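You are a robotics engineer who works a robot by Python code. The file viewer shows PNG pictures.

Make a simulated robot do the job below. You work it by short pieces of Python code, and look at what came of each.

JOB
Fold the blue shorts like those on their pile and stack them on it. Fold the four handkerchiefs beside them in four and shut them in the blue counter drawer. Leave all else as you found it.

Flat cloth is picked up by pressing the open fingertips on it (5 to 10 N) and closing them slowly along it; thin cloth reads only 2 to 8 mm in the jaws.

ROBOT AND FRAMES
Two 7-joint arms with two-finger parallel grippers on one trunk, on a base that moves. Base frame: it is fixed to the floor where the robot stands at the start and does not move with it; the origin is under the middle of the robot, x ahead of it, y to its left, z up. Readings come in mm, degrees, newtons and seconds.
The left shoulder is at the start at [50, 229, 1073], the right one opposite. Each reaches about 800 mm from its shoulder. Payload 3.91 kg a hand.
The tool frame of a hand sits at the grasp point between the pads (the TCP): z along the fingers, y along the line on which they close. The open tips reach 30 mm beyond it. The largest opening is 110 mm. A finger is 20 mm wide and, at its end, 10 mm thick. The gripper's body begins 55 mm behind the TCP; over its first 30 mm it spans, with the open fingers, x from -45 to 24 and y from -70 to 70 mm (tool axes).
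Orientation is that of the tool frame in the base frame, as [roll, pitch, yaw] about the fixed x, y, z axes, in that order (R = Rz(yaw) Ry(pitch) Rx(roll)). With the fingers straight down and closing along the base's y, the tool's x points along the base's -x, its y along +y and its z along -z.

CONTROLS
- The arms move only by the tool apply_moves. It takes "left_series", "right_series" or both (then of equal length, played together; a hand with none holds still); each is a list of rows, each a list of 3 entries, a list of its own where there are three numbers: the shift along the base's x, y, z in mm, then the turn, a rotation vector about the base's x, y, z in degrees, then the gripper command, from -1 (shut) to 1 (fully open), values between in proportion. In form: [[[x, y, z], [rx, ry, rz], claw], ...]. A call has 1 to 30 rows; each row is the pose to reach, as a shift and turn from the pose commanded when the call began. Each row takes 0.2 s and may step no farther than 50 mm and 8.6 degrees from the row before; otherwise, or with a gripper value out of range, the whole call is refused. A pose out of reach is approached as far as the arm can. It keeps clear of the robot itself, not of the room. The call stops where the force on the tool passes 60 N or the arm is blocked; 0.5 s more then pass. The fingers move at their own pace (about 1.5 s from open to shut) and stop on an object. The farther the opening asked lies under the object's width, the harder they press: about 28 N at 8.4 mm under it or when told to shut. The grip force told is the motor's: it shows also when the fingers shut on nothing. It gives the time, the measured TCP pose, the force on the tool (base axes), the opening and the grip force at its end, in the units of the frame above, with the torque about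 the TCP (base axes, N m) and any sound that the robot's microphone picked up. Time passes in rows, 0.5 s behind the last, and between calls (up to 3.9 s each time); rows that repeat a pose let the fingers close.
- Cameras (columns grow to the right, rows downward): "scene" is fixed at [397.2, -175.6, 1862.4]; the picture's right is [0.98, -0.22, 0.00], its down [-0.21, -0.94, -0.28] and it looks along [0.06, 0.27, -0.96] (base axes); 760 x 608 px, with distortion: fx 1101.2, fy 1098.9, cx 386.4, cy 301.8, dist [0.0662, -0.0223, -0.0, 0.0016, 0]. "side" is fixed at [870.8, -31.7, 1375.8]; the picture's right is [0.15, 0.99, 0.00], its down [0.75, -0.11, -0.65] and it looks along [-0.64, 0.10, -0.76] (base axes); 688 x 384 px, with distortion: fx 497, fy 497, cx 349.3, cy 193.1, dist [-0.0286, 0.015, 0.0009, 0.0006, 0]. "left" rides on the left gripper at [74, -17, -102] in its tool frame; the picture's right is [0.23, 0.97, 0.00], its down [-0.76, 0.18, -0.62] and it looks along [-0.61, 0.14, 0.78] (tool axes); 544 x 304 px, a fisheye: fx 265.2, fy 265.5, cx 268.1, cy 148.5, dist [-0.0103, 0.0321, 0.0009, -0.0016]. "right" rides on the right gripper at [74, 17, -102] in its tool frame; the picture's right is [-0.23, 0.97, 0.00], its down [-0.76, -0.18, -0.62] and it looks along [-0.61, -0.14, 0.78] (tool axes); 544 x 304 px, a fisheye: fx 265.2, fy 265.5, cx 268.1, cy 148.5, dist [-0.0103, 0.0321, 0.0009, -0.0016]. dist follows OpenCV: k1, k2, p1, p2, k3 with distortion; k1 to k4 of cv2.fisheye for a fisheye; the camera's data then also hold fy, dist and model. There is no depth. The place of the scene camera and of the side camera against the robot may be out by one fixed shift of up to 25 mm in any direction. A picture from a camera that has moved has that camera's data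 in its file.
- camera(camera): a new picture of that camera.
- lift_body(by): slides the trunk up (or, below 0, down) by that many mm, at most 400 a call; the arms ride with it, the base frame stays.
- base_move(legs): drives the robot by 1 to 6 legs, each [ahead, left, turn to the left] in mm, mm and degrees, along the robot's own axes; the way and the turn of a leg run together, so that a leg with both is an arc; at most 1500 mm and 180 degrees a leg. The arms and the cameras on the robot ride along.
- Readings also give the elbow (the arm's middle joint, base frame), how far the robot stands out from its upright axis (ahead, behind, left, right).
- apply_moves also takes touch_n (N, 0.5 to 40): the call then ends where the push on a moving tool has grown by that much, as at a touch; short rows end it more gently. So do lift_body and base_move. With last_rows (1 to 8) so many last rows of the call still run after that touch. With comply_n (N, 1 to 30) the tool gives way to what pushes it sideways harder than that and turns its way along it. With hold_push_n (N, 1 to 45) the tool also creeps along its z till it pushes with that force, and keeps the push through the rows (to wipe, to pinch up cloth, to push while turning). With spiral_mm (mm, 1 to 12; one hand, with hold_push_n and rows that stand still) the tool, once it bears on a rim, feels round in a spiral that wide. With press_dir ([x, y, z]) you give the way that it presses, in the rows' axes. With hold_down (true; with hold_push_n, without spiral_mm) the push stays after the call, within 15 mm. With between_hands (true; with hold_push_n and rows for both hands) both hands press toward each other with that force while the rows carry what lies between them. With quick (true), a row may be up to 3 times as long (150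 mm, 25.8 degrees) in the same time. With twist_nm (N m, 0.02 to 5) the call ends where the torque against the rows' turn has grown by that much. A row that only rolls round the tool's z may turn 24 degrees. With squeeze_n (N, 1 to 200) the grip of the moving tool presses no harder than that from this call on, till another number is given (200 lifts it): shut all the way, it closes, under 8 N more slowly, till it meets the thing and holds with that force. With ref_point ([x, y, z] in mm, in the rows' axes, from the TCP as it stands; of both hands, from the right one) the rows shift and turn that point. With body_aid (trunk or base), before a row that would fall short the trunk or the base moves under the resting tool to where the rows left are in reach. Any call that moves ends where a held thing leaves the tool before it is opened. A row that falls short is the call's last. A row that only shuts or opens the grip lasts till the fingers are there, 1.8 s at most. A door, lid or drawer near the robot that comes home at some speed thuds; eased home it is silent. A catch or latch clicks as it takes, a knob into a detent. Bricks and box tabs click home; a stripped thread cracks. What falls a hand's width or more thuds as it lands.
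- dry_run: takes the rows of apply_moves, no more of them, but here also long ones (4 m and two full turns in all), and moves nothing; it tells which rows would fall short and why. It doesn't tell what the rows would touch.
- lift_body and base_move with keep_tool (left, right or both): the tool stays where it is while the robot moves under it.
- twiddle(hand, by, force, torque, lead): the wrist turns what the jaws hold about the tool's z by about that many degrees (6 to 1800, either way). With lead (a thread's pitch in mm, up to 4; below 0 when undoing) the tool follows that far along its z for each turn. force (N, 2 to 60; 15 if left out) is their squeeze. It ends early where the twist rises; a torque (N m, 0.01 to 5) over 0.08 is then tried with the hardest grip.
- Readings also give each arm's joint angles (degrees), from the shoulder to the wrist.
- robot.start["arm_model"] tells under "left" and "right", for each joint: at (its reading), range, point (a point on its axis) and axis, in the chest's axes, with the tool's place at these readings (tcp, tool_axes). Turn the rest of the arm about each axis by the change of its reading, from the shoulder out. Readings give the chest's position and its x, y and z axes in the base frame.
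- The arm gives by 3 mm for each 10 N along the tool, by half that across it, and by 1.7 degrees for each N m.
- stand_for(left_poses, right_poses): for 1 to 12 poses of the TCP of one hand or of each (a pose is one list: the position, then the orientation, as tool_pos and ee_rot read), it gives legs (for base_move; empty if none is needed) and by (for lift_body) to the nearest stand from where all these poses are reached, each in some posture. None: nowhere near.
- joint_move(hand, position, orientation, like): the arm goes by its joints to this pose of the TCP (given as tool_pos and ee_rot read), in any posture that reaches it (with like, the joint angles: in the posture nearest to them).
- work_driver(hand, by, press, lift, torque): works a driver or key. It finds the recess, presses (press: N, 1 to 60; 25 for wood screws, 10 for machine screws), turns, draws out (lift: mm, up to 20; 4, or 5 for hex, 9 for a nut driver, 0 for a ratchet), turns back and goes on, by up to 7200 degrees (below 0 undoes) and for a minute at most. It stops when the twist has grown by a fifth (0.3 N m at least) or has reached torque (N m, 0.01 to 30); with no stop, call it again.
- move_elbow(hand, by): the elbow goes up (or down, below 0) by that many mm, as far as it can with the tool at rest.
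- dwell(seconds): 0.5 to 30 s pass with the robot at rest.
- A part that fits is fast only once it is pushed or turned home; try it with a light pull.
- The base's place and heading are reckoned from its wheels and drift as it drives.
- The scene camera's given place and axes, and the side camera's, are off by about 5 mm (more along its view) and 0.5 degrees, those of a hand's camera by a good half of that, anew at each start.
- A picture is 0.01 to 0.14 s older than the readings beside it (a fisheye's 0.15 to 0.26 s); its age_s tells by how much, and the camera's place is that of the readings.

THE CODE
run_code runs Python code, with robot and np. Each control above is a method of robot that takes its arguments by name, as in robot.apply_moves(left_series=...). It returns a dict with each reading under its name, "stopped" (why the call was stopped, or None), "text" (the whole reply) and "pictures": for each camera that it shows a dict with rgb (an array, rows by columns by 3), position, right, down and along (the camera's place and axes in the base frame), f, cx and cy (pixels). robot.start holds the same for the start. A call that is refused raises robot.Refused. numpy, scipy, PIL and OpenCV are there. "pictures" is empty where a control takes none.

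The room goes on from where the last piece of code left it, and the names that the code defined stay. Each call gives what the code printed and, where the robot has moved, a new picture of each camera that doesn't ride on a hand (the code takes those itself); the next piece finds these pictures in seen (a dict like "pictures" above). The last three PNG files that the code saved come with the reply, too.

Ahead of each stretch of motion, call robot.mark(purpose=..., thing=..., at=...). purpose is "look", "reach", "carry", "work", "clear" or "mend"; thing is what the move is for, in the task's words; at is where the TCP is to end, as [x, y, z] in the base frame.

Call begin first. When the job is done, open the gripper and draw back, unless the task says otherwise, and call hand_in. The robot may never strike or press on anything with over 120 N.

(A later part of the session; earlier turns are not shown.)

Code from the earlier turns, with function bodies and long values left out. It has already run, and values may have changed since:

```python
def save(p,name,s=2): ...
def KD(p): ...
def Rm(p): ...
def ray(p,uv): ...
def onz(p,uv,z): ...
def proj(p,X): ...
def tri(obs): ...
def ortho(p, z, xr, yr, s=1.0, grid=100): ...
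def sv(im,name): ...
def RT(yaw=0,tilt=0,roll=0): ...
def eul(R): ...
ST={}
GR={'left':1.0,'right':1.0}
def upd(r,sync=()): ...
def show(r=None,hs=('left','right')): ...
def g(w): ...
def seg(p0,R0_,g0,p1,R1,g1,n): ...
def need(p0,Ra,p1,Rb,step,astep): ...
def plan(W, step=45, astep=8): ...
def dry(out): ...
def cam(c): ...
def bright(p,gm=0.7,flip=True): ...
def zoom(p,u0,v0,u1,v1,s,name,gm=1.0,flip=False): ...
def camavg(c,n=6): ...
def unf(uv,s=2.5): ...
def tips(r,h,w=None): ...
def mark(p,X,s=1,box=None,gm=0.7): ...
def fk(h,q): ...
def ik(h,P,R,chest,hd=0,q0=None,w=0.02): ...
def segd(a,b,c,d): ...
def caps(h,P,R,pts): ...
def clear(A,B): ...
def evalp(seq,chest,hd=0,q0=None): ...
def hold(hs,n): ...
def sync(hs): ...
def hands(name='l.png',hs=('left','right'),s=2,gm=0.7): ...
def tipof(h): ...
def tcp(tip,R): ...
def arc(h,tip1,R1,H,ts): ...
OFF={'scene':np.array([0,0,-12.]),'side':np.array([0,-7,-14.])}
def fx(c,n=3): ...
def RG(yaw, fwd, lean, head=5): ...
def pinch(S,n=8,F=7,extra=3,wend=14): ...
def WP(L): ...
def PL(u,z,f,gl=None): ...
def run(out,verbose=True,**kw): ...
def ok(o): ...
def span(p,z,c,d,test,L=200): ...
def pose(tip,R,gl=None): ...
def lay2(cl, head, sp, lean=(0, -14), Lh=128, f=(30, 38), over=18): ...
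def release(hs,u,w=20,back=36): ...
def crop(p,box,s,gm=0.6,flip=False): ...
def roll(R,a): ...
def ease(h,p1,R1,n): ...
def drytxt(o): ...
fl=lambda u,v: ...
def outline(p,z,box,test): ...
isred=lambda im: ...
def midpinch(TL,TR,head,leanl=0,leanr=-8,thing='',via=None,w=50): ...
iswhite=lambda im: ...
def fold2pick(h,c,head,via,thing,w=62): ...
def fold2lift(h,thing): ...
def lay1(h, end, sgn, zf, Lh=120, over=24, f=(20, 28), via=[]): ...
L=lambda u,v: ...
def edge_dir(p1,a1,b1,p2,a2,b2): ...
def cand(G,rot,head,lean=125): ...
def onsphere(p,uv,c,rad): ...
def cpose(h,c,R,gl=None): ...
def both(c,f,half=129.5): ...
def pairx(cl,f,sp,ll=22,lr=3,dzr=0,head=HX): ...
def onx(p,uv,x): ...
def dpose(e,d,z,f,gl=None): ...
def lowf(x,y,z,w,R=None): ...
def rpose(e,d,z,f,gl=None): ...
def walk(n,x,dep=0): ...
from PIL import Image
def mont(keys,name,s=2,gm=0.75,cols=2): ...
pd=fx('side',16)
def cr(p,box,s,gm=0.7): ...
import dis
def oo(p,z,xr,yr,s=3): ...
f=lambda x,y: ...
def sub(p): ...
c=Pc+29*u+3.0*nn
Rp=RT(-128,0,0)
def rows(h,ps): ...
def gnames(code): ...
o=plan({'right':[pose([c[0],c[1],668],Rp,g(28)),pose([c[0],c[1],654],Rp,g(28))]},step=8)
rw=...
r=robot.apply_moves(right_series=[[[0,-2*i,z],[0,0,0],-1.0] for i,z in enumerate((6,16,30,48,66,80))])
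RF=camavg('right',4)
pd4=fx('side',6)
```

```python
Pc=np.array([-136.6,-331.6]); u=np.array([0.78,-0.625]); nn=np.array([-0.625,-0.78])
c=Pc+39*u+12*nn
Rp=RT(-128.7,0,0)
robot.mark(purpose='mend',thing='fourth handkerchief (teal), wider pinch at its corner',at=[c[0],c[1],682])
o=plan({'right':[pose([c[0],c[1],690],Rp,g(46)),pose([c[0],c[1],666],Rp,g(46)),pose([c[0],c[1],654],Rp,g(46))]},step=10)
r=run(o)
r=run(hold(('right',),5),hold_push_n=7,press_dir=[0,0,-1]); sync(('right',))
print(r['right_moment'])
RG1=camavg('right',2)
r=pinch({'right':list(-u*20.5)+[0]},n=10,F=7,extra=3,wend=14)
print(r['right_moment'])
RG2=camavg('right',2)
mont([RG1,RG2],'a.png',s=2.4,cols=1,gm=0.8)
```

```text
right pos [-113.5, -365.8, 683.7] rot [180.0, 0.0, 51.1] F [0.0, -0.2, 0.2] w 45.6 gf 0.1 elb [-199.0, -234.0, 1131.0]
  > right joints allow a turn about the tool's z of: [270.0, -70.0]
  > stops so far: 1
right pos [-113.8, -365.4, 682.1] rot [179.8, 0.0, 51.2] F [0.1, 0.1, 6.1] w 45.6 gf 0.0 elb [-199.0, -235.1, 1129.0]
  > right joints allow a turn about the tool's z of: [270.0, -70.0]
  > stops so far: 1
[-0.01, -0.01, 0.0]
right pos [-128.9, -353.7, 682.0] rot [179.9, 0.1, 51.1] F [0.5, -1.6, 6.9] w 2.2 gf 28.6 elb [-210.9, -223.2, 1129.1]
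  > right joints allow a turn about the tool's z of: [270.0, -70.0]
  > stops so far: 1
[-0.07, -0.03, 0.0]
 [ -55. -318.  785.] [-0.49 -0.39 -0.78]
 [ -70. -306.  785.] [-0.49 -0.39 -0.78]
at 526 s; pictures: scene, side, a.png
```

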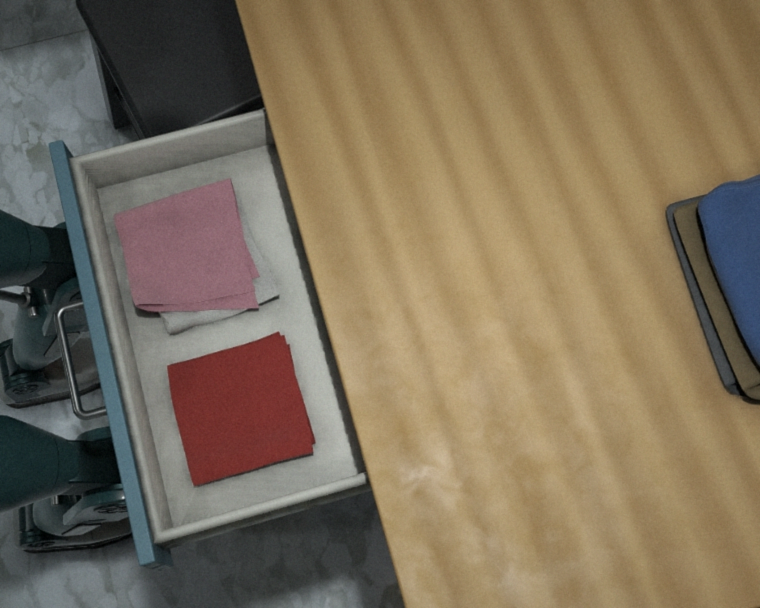

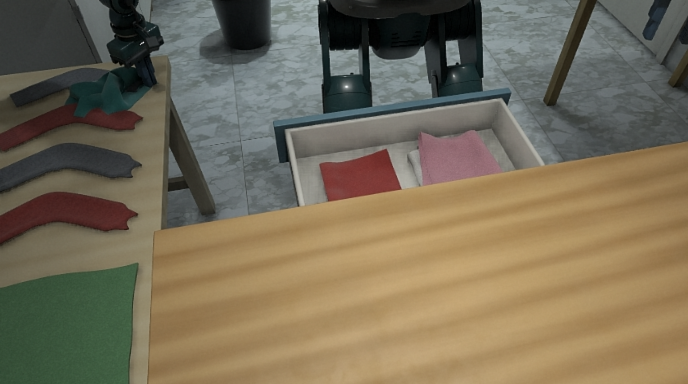

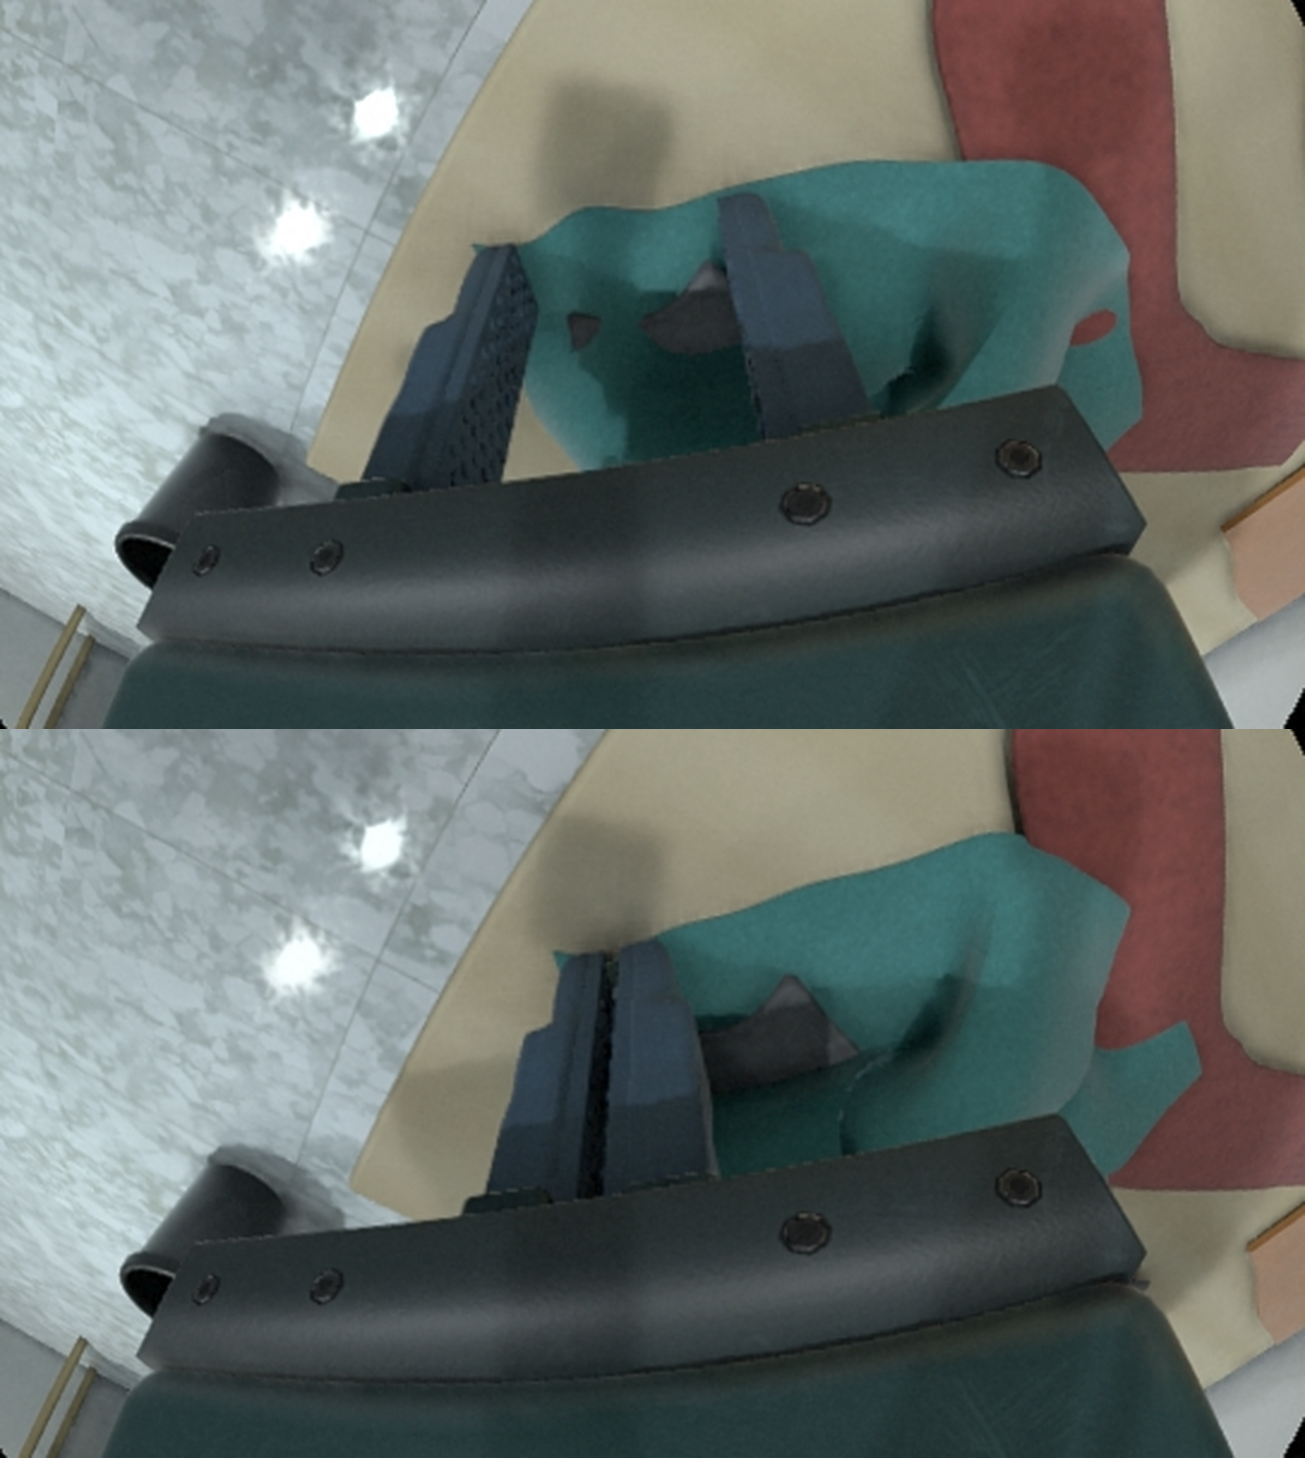

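```python
tp=tipof('right'); print(tp)
W1=[pose([tp[0],tp[1]-6,tp[2]+25],Rp,-1.0),pose([-115,-410,800],RT(-122,4,0)),pose([-70,-450,1030],RT(-100,15,0))]
W2=[pose([200,-430,1130],RT(-65,28,0)),pose([430,-210,1185],RT(-30,32,0)),pose([520,40,1185],RT(0,32,0))]
o1=plan({'right':W1},step=32); o12=plan({'right':W1+W2},step=42)
print(ok(o1),ok(o12),drytxt(o12))
robot.mark(purpose='carry',thing='fourth handkerchief (teal)',at=[-70,-442,1059])
if ok(o12):
    r=run(o1)
    pd5=fx('side',4)
    Image.fromarray(cr(pd5,(0,0,260,200),5)).save('b.png')
```

```text
[-128.975 -353.46   649.93 ]
DRY: right hand would fall short: row 12, 13, 14 (row 12: joint 2, 7 at its end (1 is at the shoulder); short by 24.0 mm and 2.0 degrees; another posture of the arm reaches the last pose; with body_aid the robot looks for a place from which the rows are in reach)
DRY: right hand would fall short: row 8, 9, 10, 11, 12, 13, 14, 15, 16, 17, 18, 19, 20, 21, 22, 23, 24, 25, 26, 27, 28, 29, 30 (row 8: joint 2, 7 at its end (1 is at the shoulder); short by 4.0 mm and 0.0 degrees; another posture of the arm reaches the last pose; with body_aid the robot looks for a place from which the rows are in reach)
False False right hand would fall short: row 8, 9, 10, 11, 12, 13, 14, 15, 16, 17, 18, 19, 20, 21, 22, 23, 24, 25, 26, 27, 28, 29, 30 (row 8: joint 2, 7 at its end (1 is at the shoulder); short by 4.0 mm and 0.0 degrees; another posture of the arm reaches the last pose; with body_aid the robot looks for a place from which the rows are in reach)
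DRY: right hand would fall short: row 8, 9, 10, 11, 12, 13, 14, 15, 16, 17, 18, 19, 20, 21, 22, 23, 24, 25, 26, 27, 28, 29, 30 (row 8: joint 2, 7 at its end (1 is at the shoulder); short by 4.0 mm and 0.0 degrees; another posture of the arm reaches the last pose; with body_aid the robot looks for a place from which the rows are in reach)
at 526 s; pictures: scene, side
```

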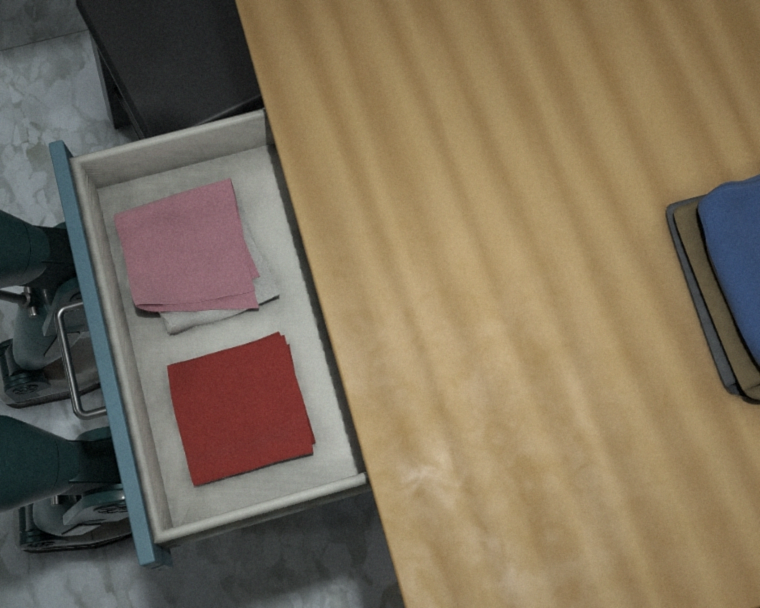

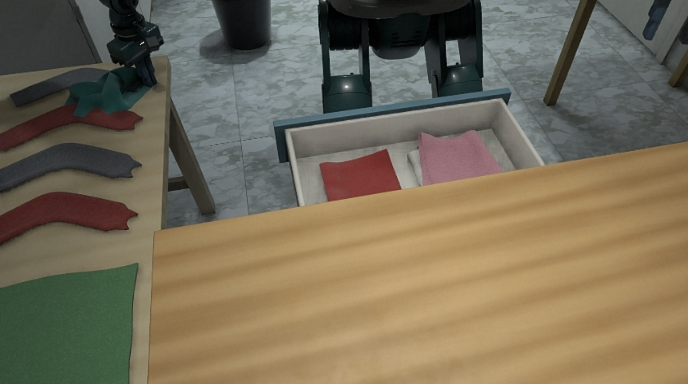

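```python
import io,contextlib
def qok(o):
    with contextlib.redirect_stdout(io.StringIO()): return ok(o)
cands={
'a':([pose([tp[0],tp[1]-6,tp[2]+25],Rp,-1.0),pose([-100,-400,800],RT(-128,0,0)),pose([-10,-440,1020],RT(-120,0,0))],
     [pose([220,-390,1120],RT(-90,10,0)),pose([430,-200,1185],RT(-50,25,0)),pose([520,40,1185],RT(-5,30,0))]),
'b':([pose([tp[0],tp[1]-6,tp[2]+25],Rp,-1.0),pose([-90,-400,800],RT(-128,0,0)),pose([30,-430,1020],RT(-115,5,0))],
     [pose([240,-390,1120],RT(-85,15,0)),pose([440,-200,1185],RT(-50,25,0)),pose([520,40,1185],RT(-10,30,0))]),
}
for k_,(W1,W2) in cands.items():
    o12=plan({'right':W1+W2},step=42); print(k_,len(o12['right']),drytxt(o12)[:300])
```

```text
a 31 every row is in reach
b 31 every row is in reach
at 526 s; pictures: scene, side
```

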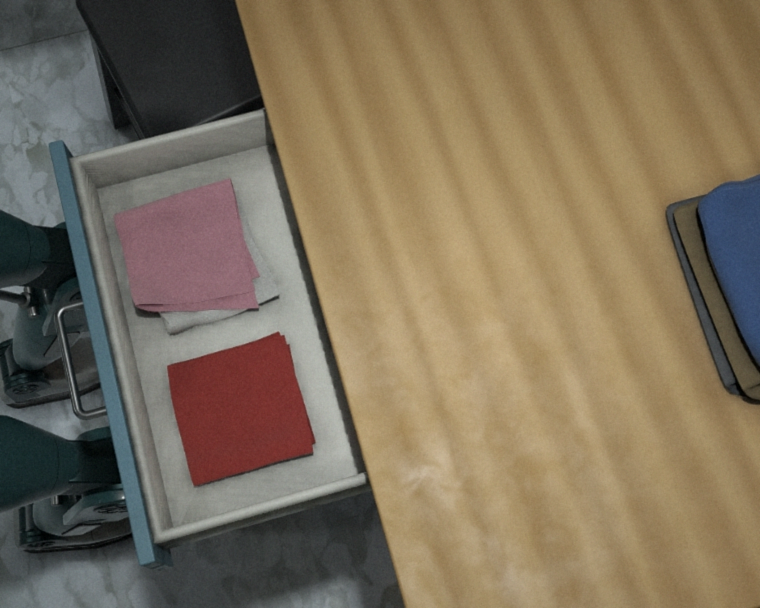

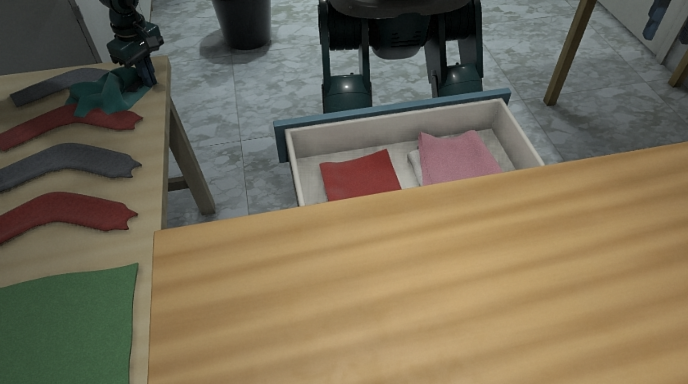

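```python
W1,W2=cands['a']
robot.mark(purpose='carry',thing='fourth handkerchief (teal)',at=[-10,-440,1050])
r=run(plan({'right':W1},step=34))
pd5=fx('side',4)
Image.fromarray(np.vstack([cr(pd,(0,0,260,200),4),cr(pd5,(0,0,260,200),4)])).save('b.png')
RH=camavg('right',2); mont([RH],'a.png',s=2.4,cols=1,gm=0.8)
```

```text
right pos [-11.0, -439.7, 1049.4] rot [-179.7, -0.2, 60.0] F [-0.1, -0.3, -0.1] w 2.2 gf 28.3 elb [-167.9, -193.0, 1305.0]
  > right joints allow a turn about the tool's z of: [290.0, -60.0]
  > stops so far: 1
 [  41. -384. 1152.] [-0.43 -0.45 -0.78]
at 531 s; pictures: scene, side, b.png, a.png
```

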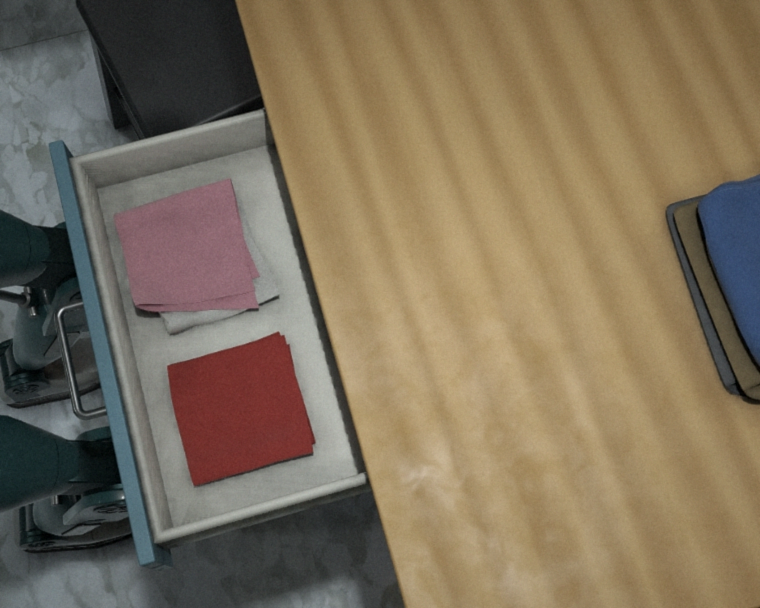

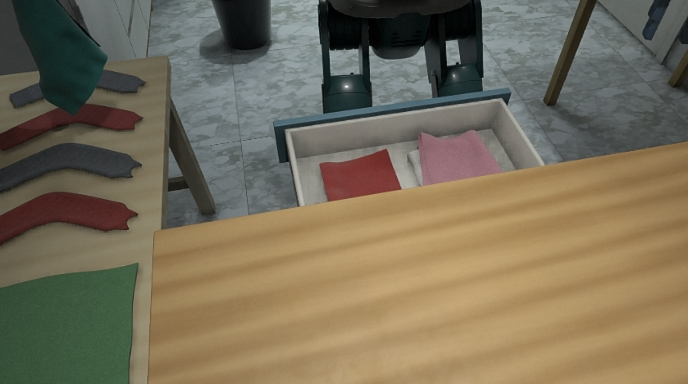

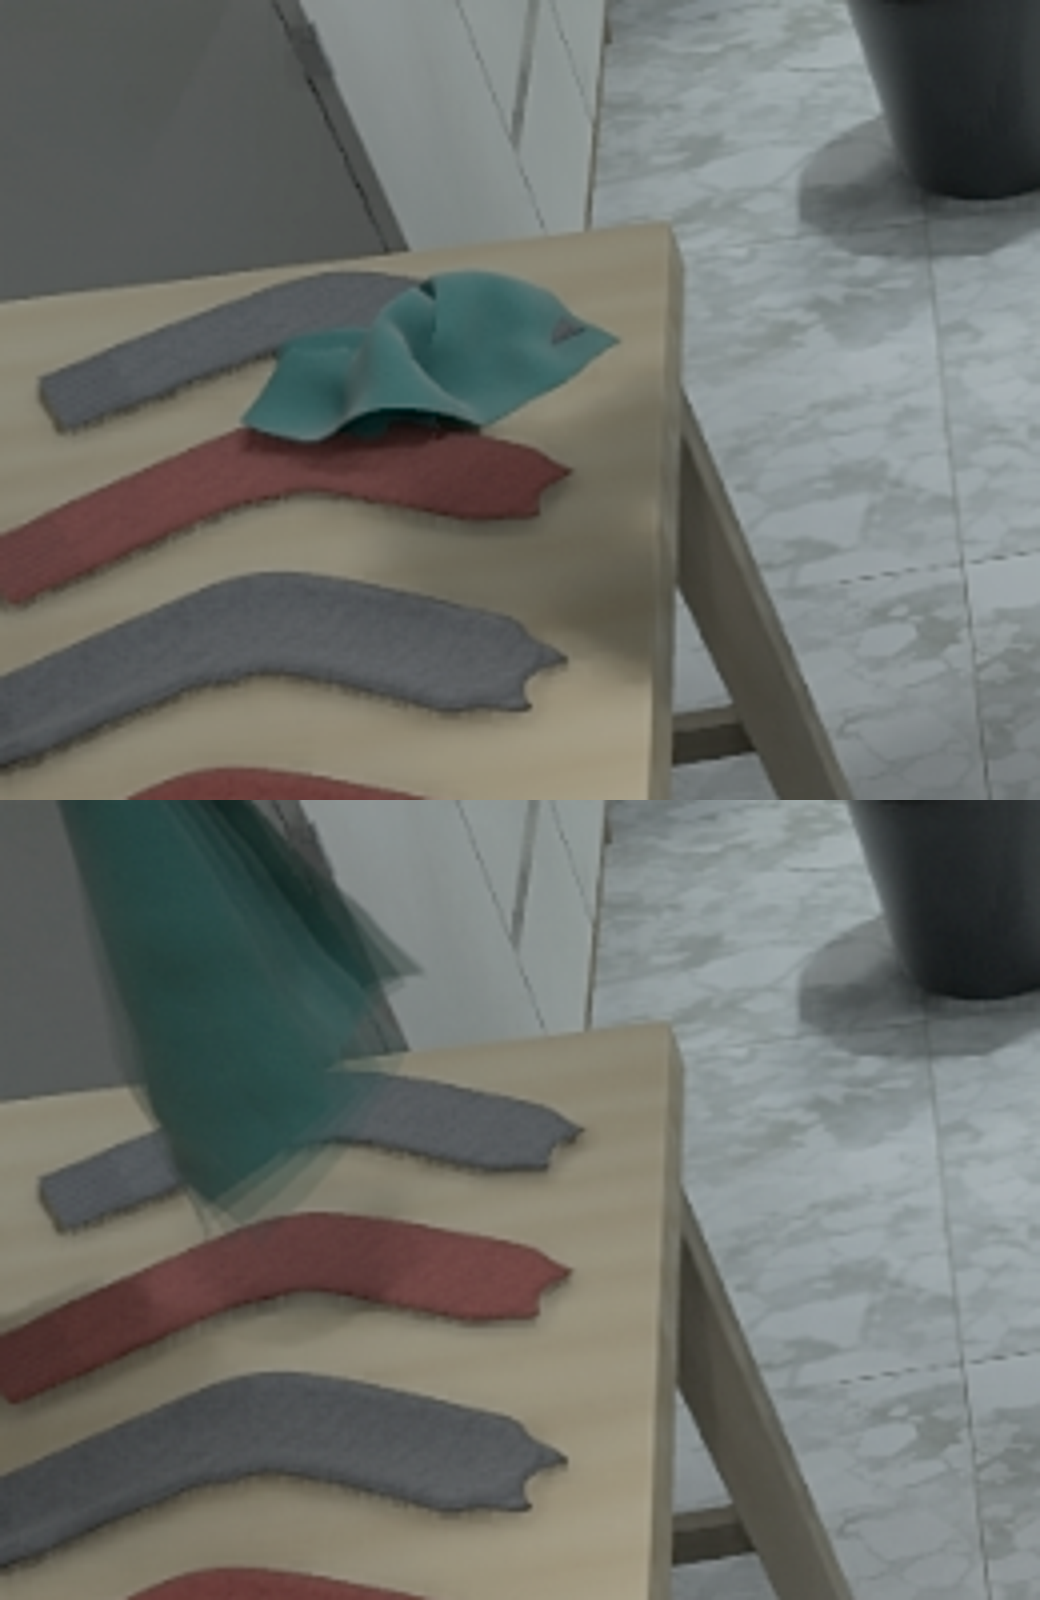

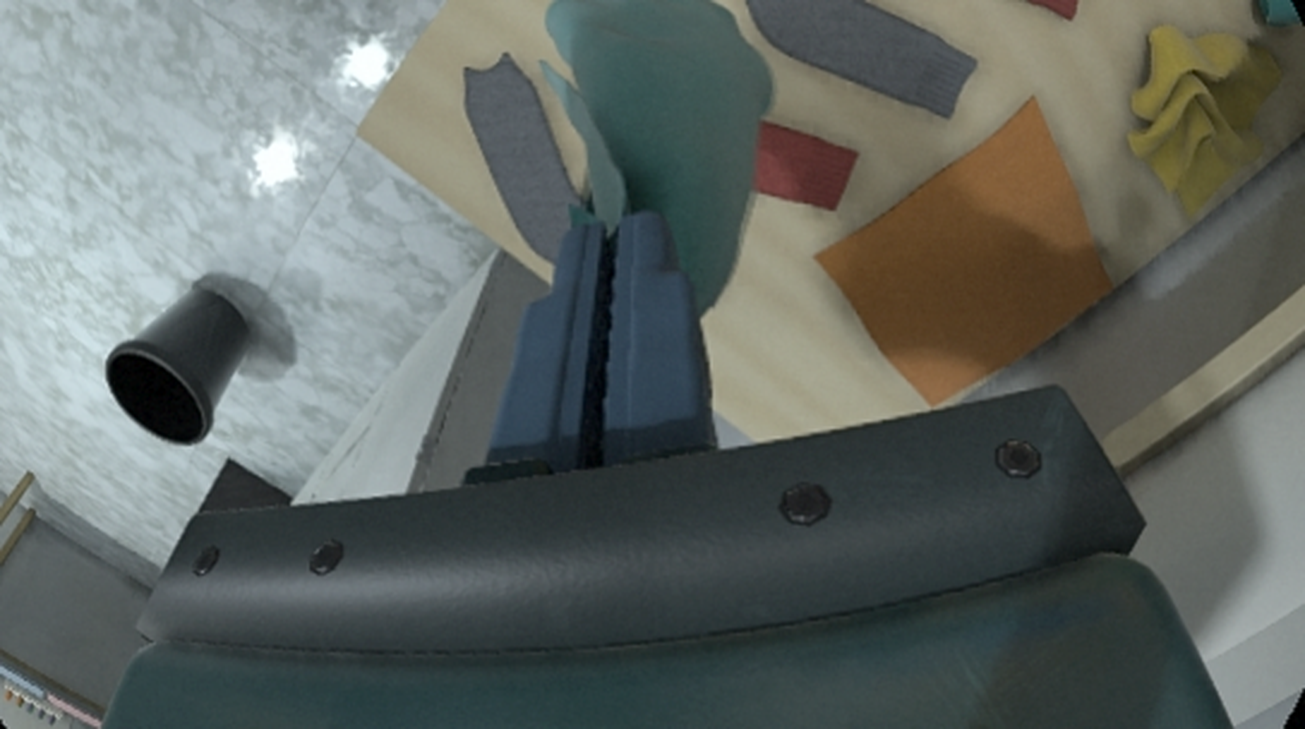

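```python
W2=[pose([220,-390,1120],RT(-90,10,0)),pose([430,-200,1180],RT(-50,25,0)),pose([520,60,1180],RT(-10,30,0))]
WL=[pose([350,470,970],RT(-35,20,0)),pose([400,390,980],RT(-52,42,0)),pose([440,290,990],RT(-68,62,0),g(40))]
o=plan({'right':W2,'left':WL},step=40)
print(drytxt(o))
assert ok(o)
robot.mark(purpose='carry',thing='fourth handkerchief (teal)',at=[505,63,1206])
r=run(o)
```

```text
right hand would fall short: row 22 (row 22: joint 2 at its end (1 is at the shoulder); short by 12.0 mm and 2.0 degrees; another posture of the arm reaches the last pose; with body_aid the robot looks for a place from which the rows are in reach)
DRY: right hand would fall short: row 22 (row 22: joint 2 at its end (1 is at the shoulder); short by 12.0 mm and 2.0 degrees; another posture of the arm reaches the last pose; with body_aid the robot looks for a place from which the rows are in reach)
Traceback (most recent call last):
  File "code187", line 6, in <module>
    assert ok(o)
           ~~^^^
AssertionError
at 534 s; pictures: scene, side
```

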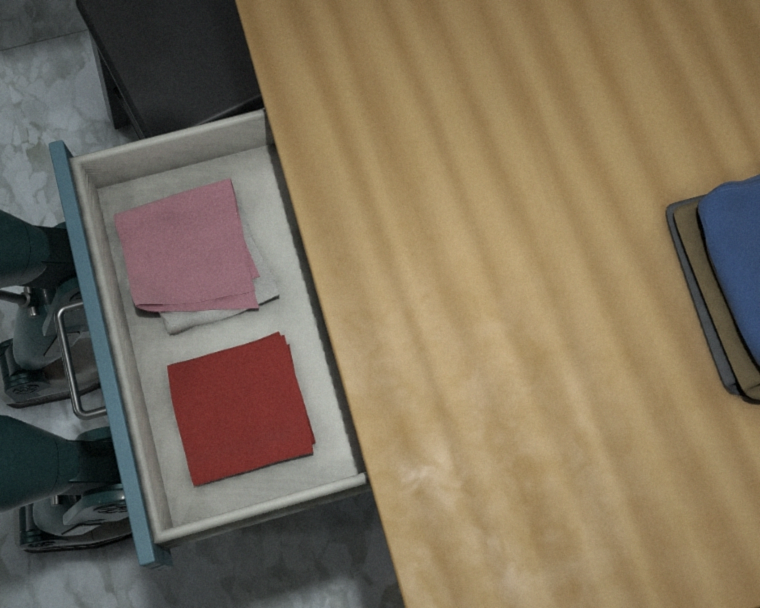

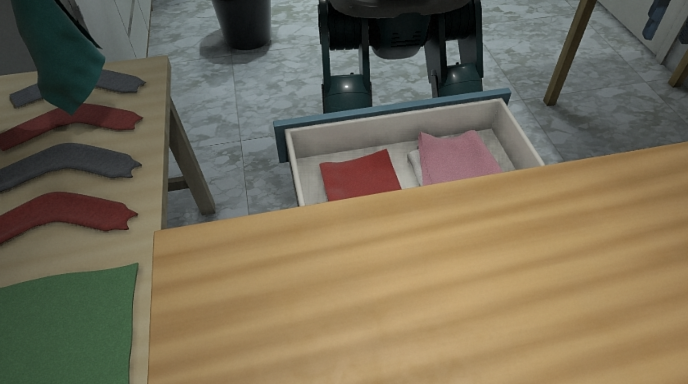

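```python
Lh1=cam('left'); Rh1=cam('right'); Sd1=fx('side',1); Sc1=fx('scene',1)
Lh2=cam('left')
print(np.abs(np.array(Lh1['rgb'],float)-np.array(Lh2['rgb'],float)).mean())
mont([Lh1,Rh1],'a.png',s=2.4,cols=1,gm=0.8)
Image.fromarray(cr(Sd1,(200,0,560,300),4)).save('b.png')
```

```text
1.839734907120743
 [ 224.  531. 1083.] [ 0.68 -0.1  -0.73]
 [  41. -384. 1152.] [-0.43 -0.45 -0.78]
at 534 s; pictures: a.png, b.png
```

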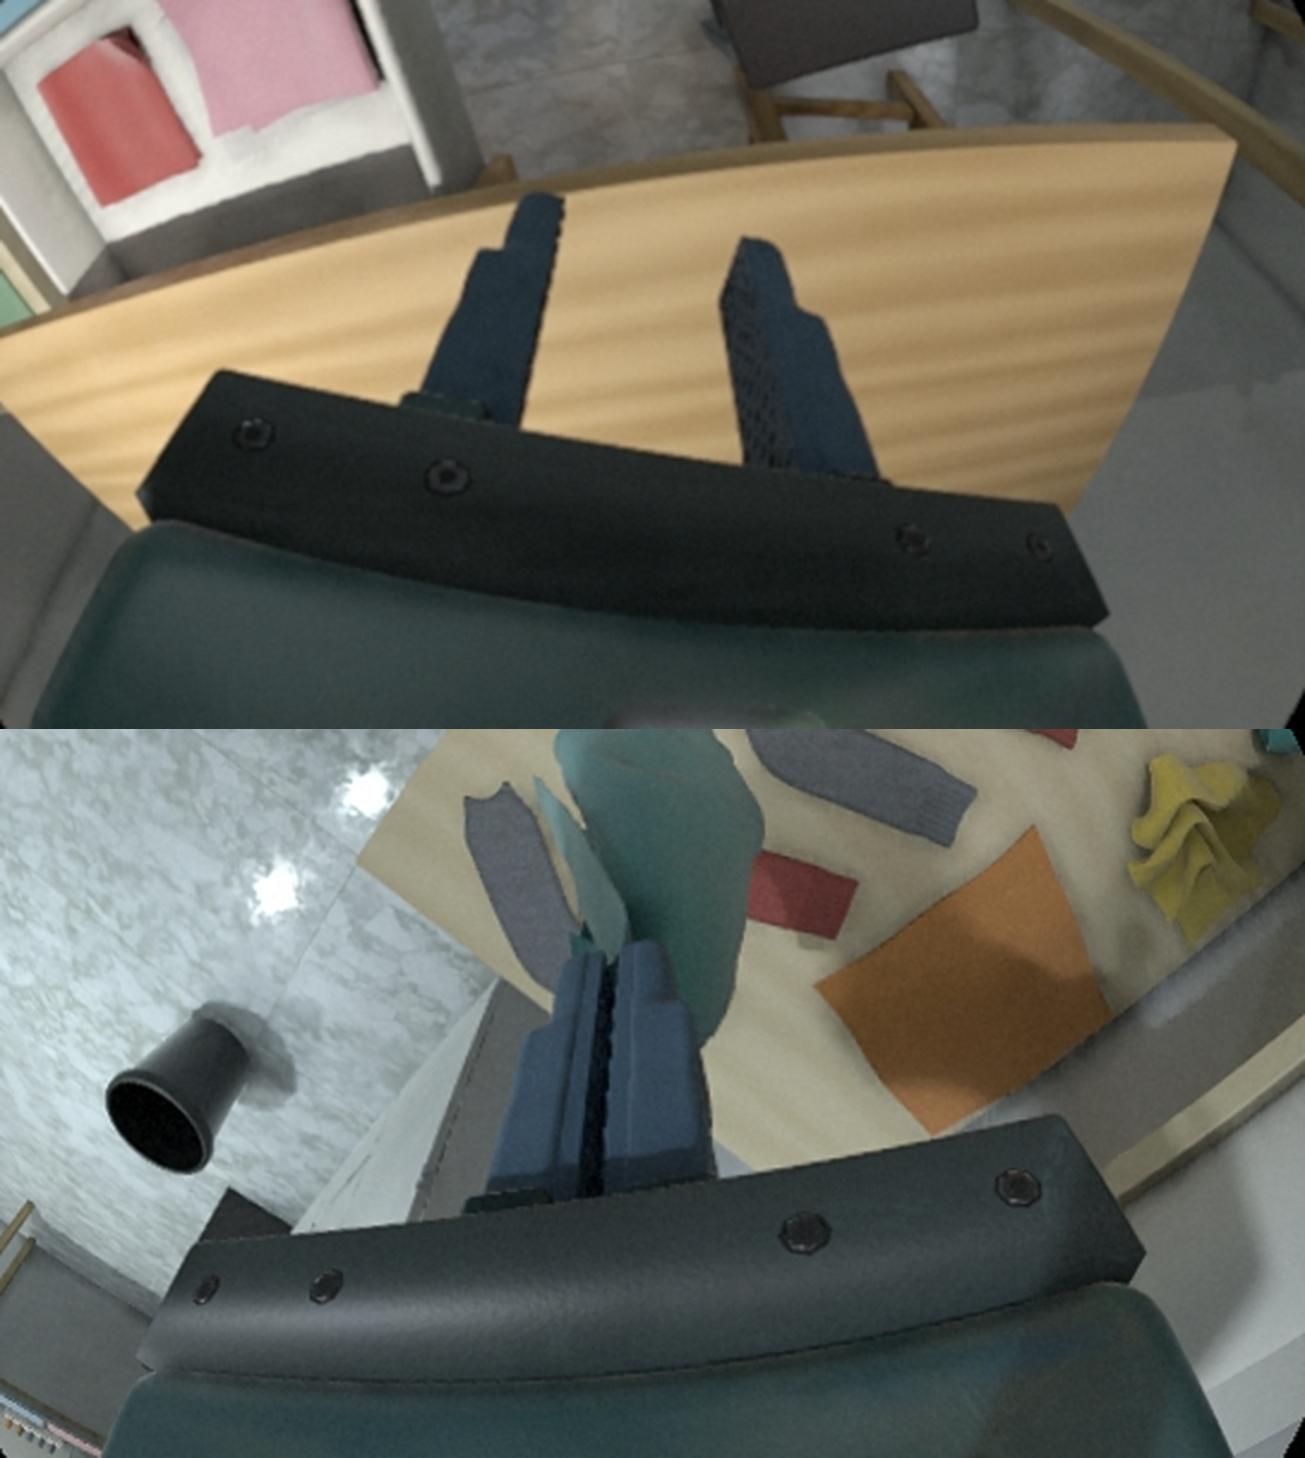

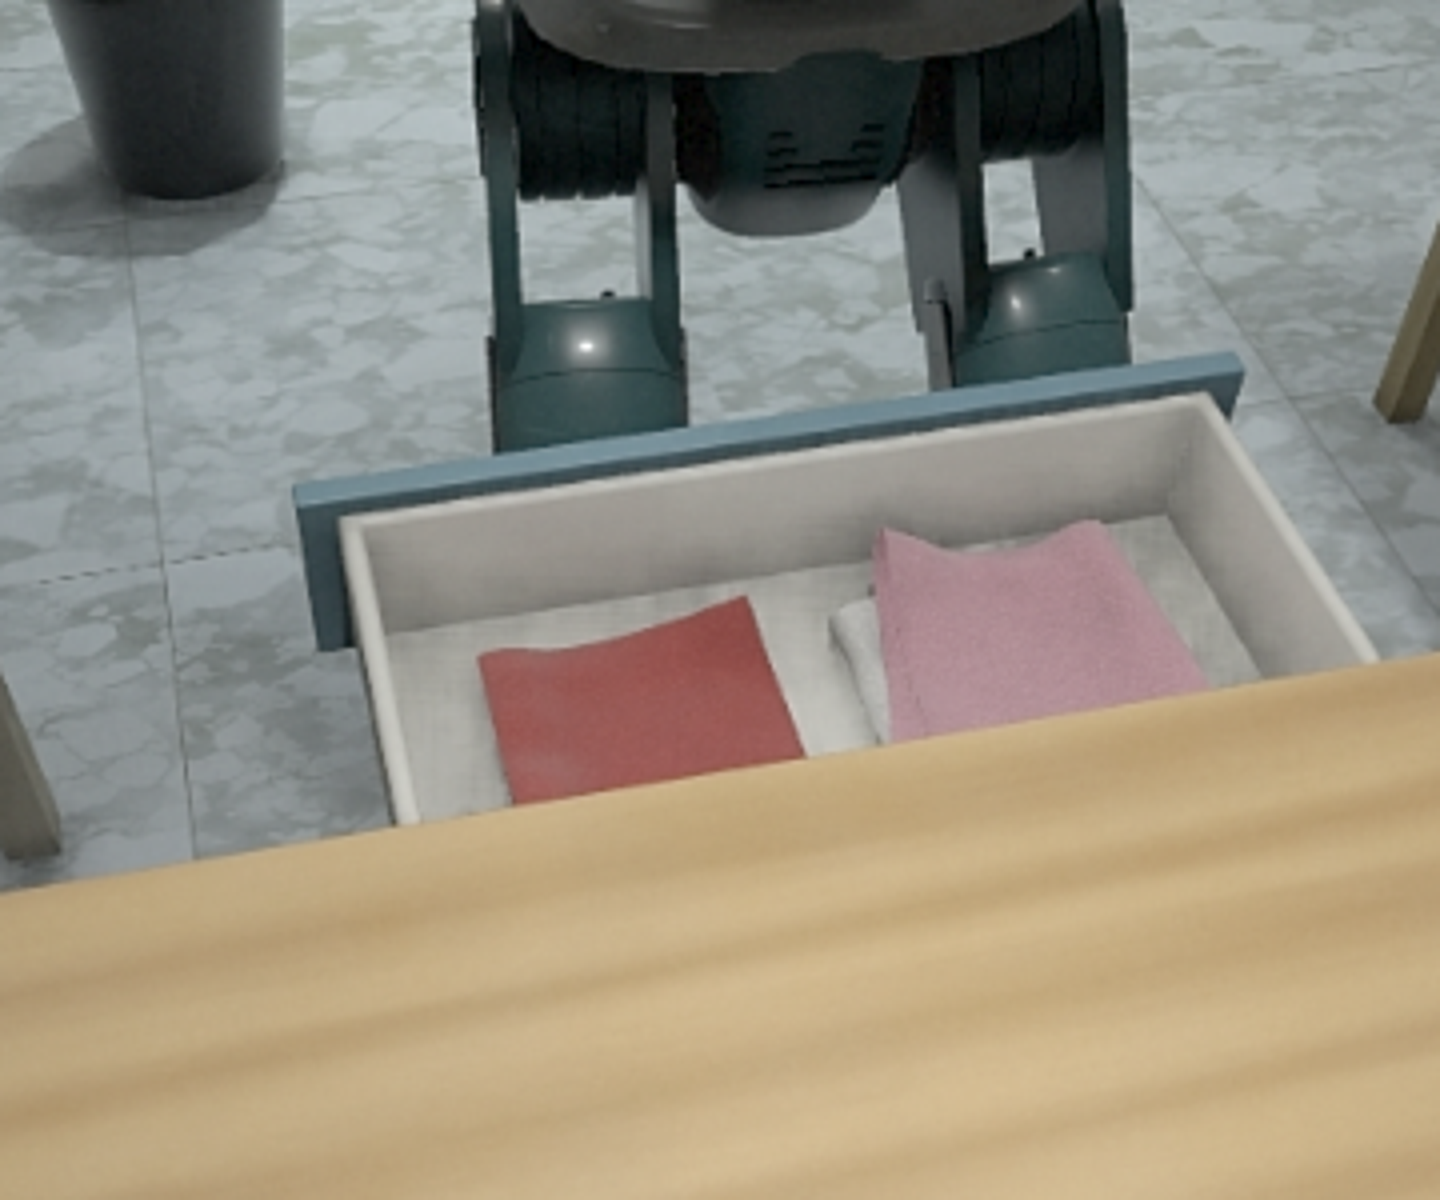

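```python
Image.fromarray(cr(Sd1,(0,0,160,140),8)).save('b.png')
Qh=tri([(Rh1,(535/2.4,47/2.4)),(Sd1,(107,58))]); print('Q',Qh,tipof('right'),Qh[0]-tipof('right'))
print(robot.start['arm_model']['right'].keys() if isinstance(robot.start['arm_model']['right'],dict) else '')
am=robot.start['arm_model']['right']
print(am)
print(ST['right_joint angles'])
```

```text
Q (array([ -52.9, -393.3,  777. ]), [3.8, 3.8]) [ -10. -440. 1020.] [ -42.9   46.7 -243. ]
dict_keys(['at', 'range', 'point', 'axis', 'slides', 'tcp', 'tool_axes'])
{'at': [101.48, 40.29, -84.81, 112.63, -77.13, 97.92, -105.87], 'range': [[-66.0, 170.0], [-23.0, 147.0], [-147.0, 147.0], [2.0, 144.0], [-164.0, 164.0], [-115.0, 115.0], [-172.0, 172.0]], 'point': [[50.0, -164.6, 0.0], [50.0, -229.0, 0.0], [119.5, -289.1, 14.1], [294.0, -414.3, 51.4], [339.2, -329.2, 69.5], [396.0, -135.4, 98.4], [396.2, -135.2, 43.4]], 'axis': [[0.0, -1.0, 0.0], [0.199, 0.0, -0.98], [0.7475, -0.6467, 0.1518], [-0.2555, -0.069, 0.9643], [0.2783, 0.95, 0.1417], [-0.9595, 0.2815, -0.0032], [0.0041, 0.0029, -1.0]], 'slides': [False, False, False, False, False, False, False], 'tcp': [396.8, -134.8, -91.6], 'tool_axes': [[-1.0, 0.0084, -0.0041], [0.0084, 1.0, 0.0029], [0.0041, 0.0029, -1.0]]}
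[46.5, 145.8, -78.3, 92.4, -54.6, 75.6, -114.4]
at 534 s; pictures: b.png
```

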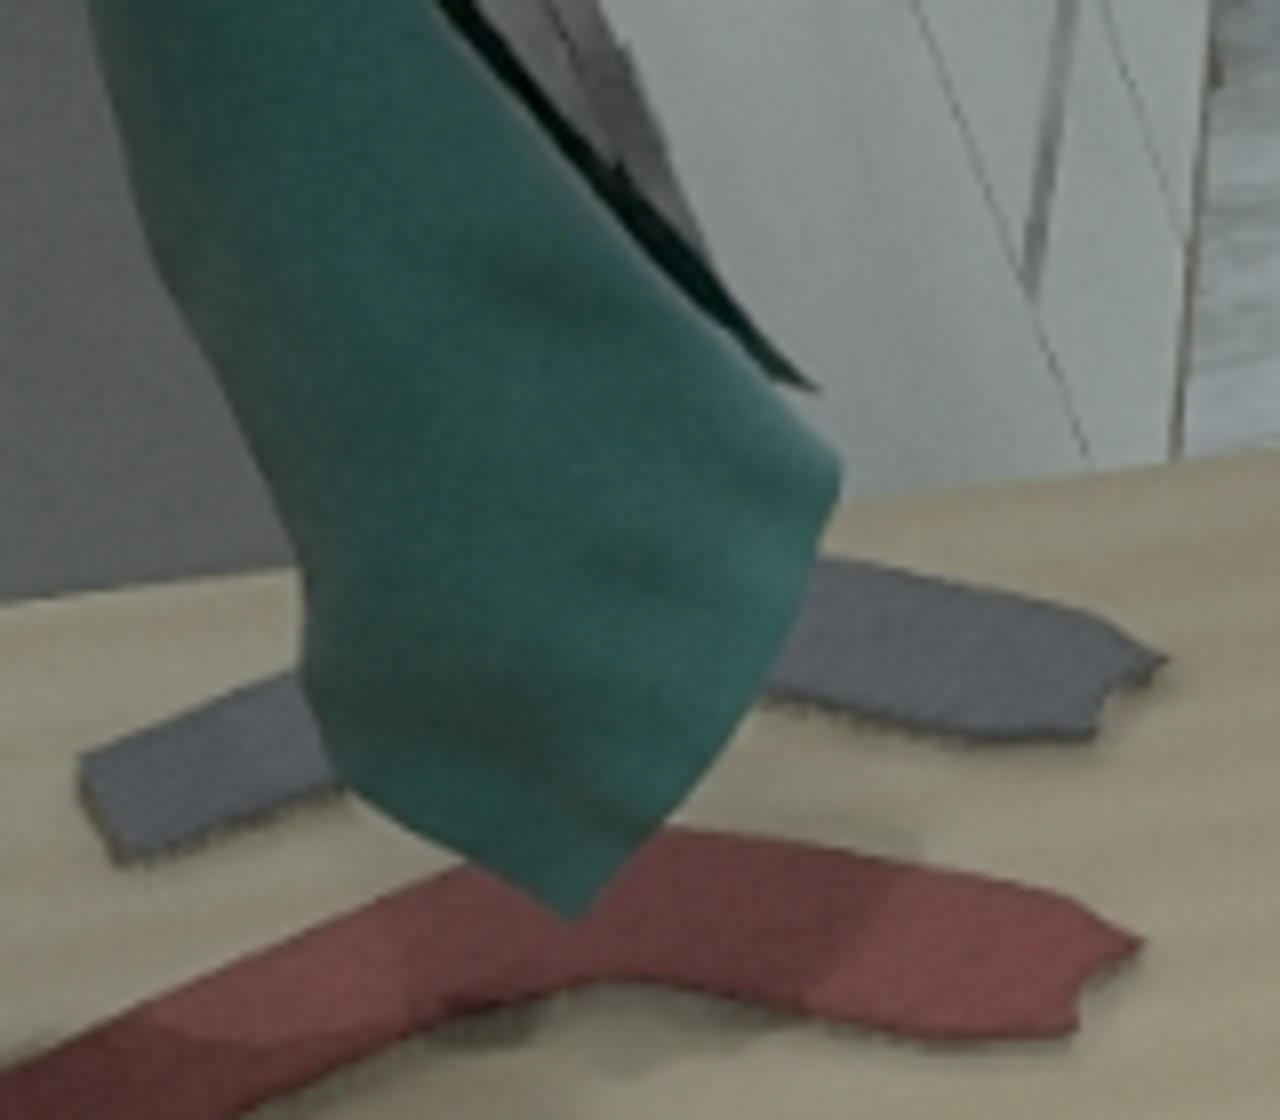

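```python
Sh=tri([(Rh1,(535/2.4,47/2.4)),(Sd1,(102.5,48.7))]); print('S',Sh,Sh[0]-tipof('right'))
for z in (680,700,720): print(np.round(onz(Sd1,(72,115),z)))
W2=[pose([220,-390,1090],RG(-122,10,0,-60)),pose([430,-200,1145],RG(-130,22,0,-25)),pose([510,70,1145],RG(-140,25,0,5))]
WL=[pose([350,480,965],RT(-35,15,0)),pose([400,400,965],RT(-52,32,0)),pose([440,290,965],RT(-68,48,0),g(40))]
o=plan({'right':W2,'left':WL},step=40)
print(drytxt(o))
```

```text
S (array([ -46.6, -392.4,  802.5]), [3.2, 3.2]) [ -36.6   47.6 -217.5]
[[  -3. -495.  680.]]
[[  23. -482.  700.]]
[[  49. -468.  720.]]
every row is in reach
at 534 s; pictures: scene, side
```

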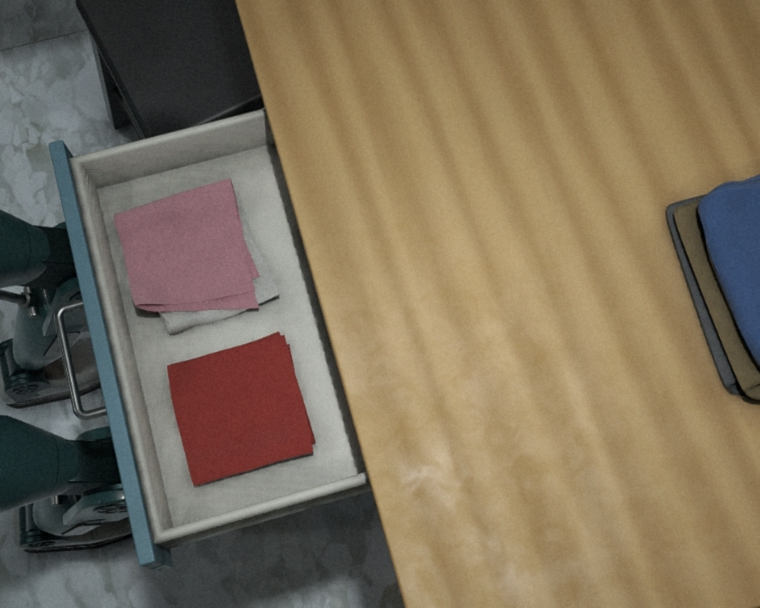

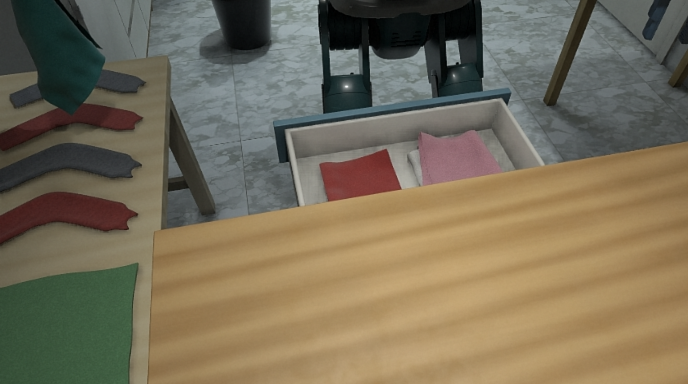

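```python
W2=[pose([220,-390,1095],RG(-62,10,0,-60)),pose([430,-200,1150],RG(-105,22,0,-25)),pose([500,10,1148],RG(-137,25,0,0)),pose([510,70,1145],RG(-145,25,0,5))]
WL=[pose([350,480,965],RT(-35,15,0)),pose([400,400,965],RT(-52,32,0)),pose([430,320,965],RT(-64,44,0)),pose([440,290,965],RT(-68,48,0),g(40))]
o=plan({'right':W2,'left':WL},step=40)
t_=drytxt(o); print(t_)
if 'every row' in t_:
    robot.mark(purpose='carry',thing='fourth handkerchief (teal)',at=[497,69,1172])
    r=run(o)
    for i in range(8): Lh2=cam('left')
    Lh1=cam('left'); Rh1=cam('right'); Sd1=fx('side',1); Sc1=fx('scene',1)
    mont([Lh1,Rh1],'a.png',s=2.4,cols=1,gm=0.8)
    Image.fromarray(cr(Sd1,(250,0,560,260),4)).save('b.png')
```

```text
every row is in reach
right pos [496.9, 69.5, 1171.9] rot [165.3, -20.4, 42.4] F [-0.4, -0.7, -1.0] w 2.2 gf 28.0 elb [213.9, -156.9, 1305.9]
left pos [430.6, 310.3, 982.8] rot [179.7, 48.1, 111.7] F [-0.4, -0.3, -0.4] w 40.0 gf 0.0 elb [210.0, 691.0, 1113.0]
  > left joints allow a turn about the tool's z of: [160.0, -230.0]
  > right joints allow a turn about the tool's z of: [160.0, -180.0]
  > stops so far: 1
 [368. 419. 996.] [ 0.5  -0.86 -0.07]
 [ 515.   99. 1295.] [-0.18 -0.24 -0.95]
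at 541 s; pictures: scene, side, a.png, b.png
```

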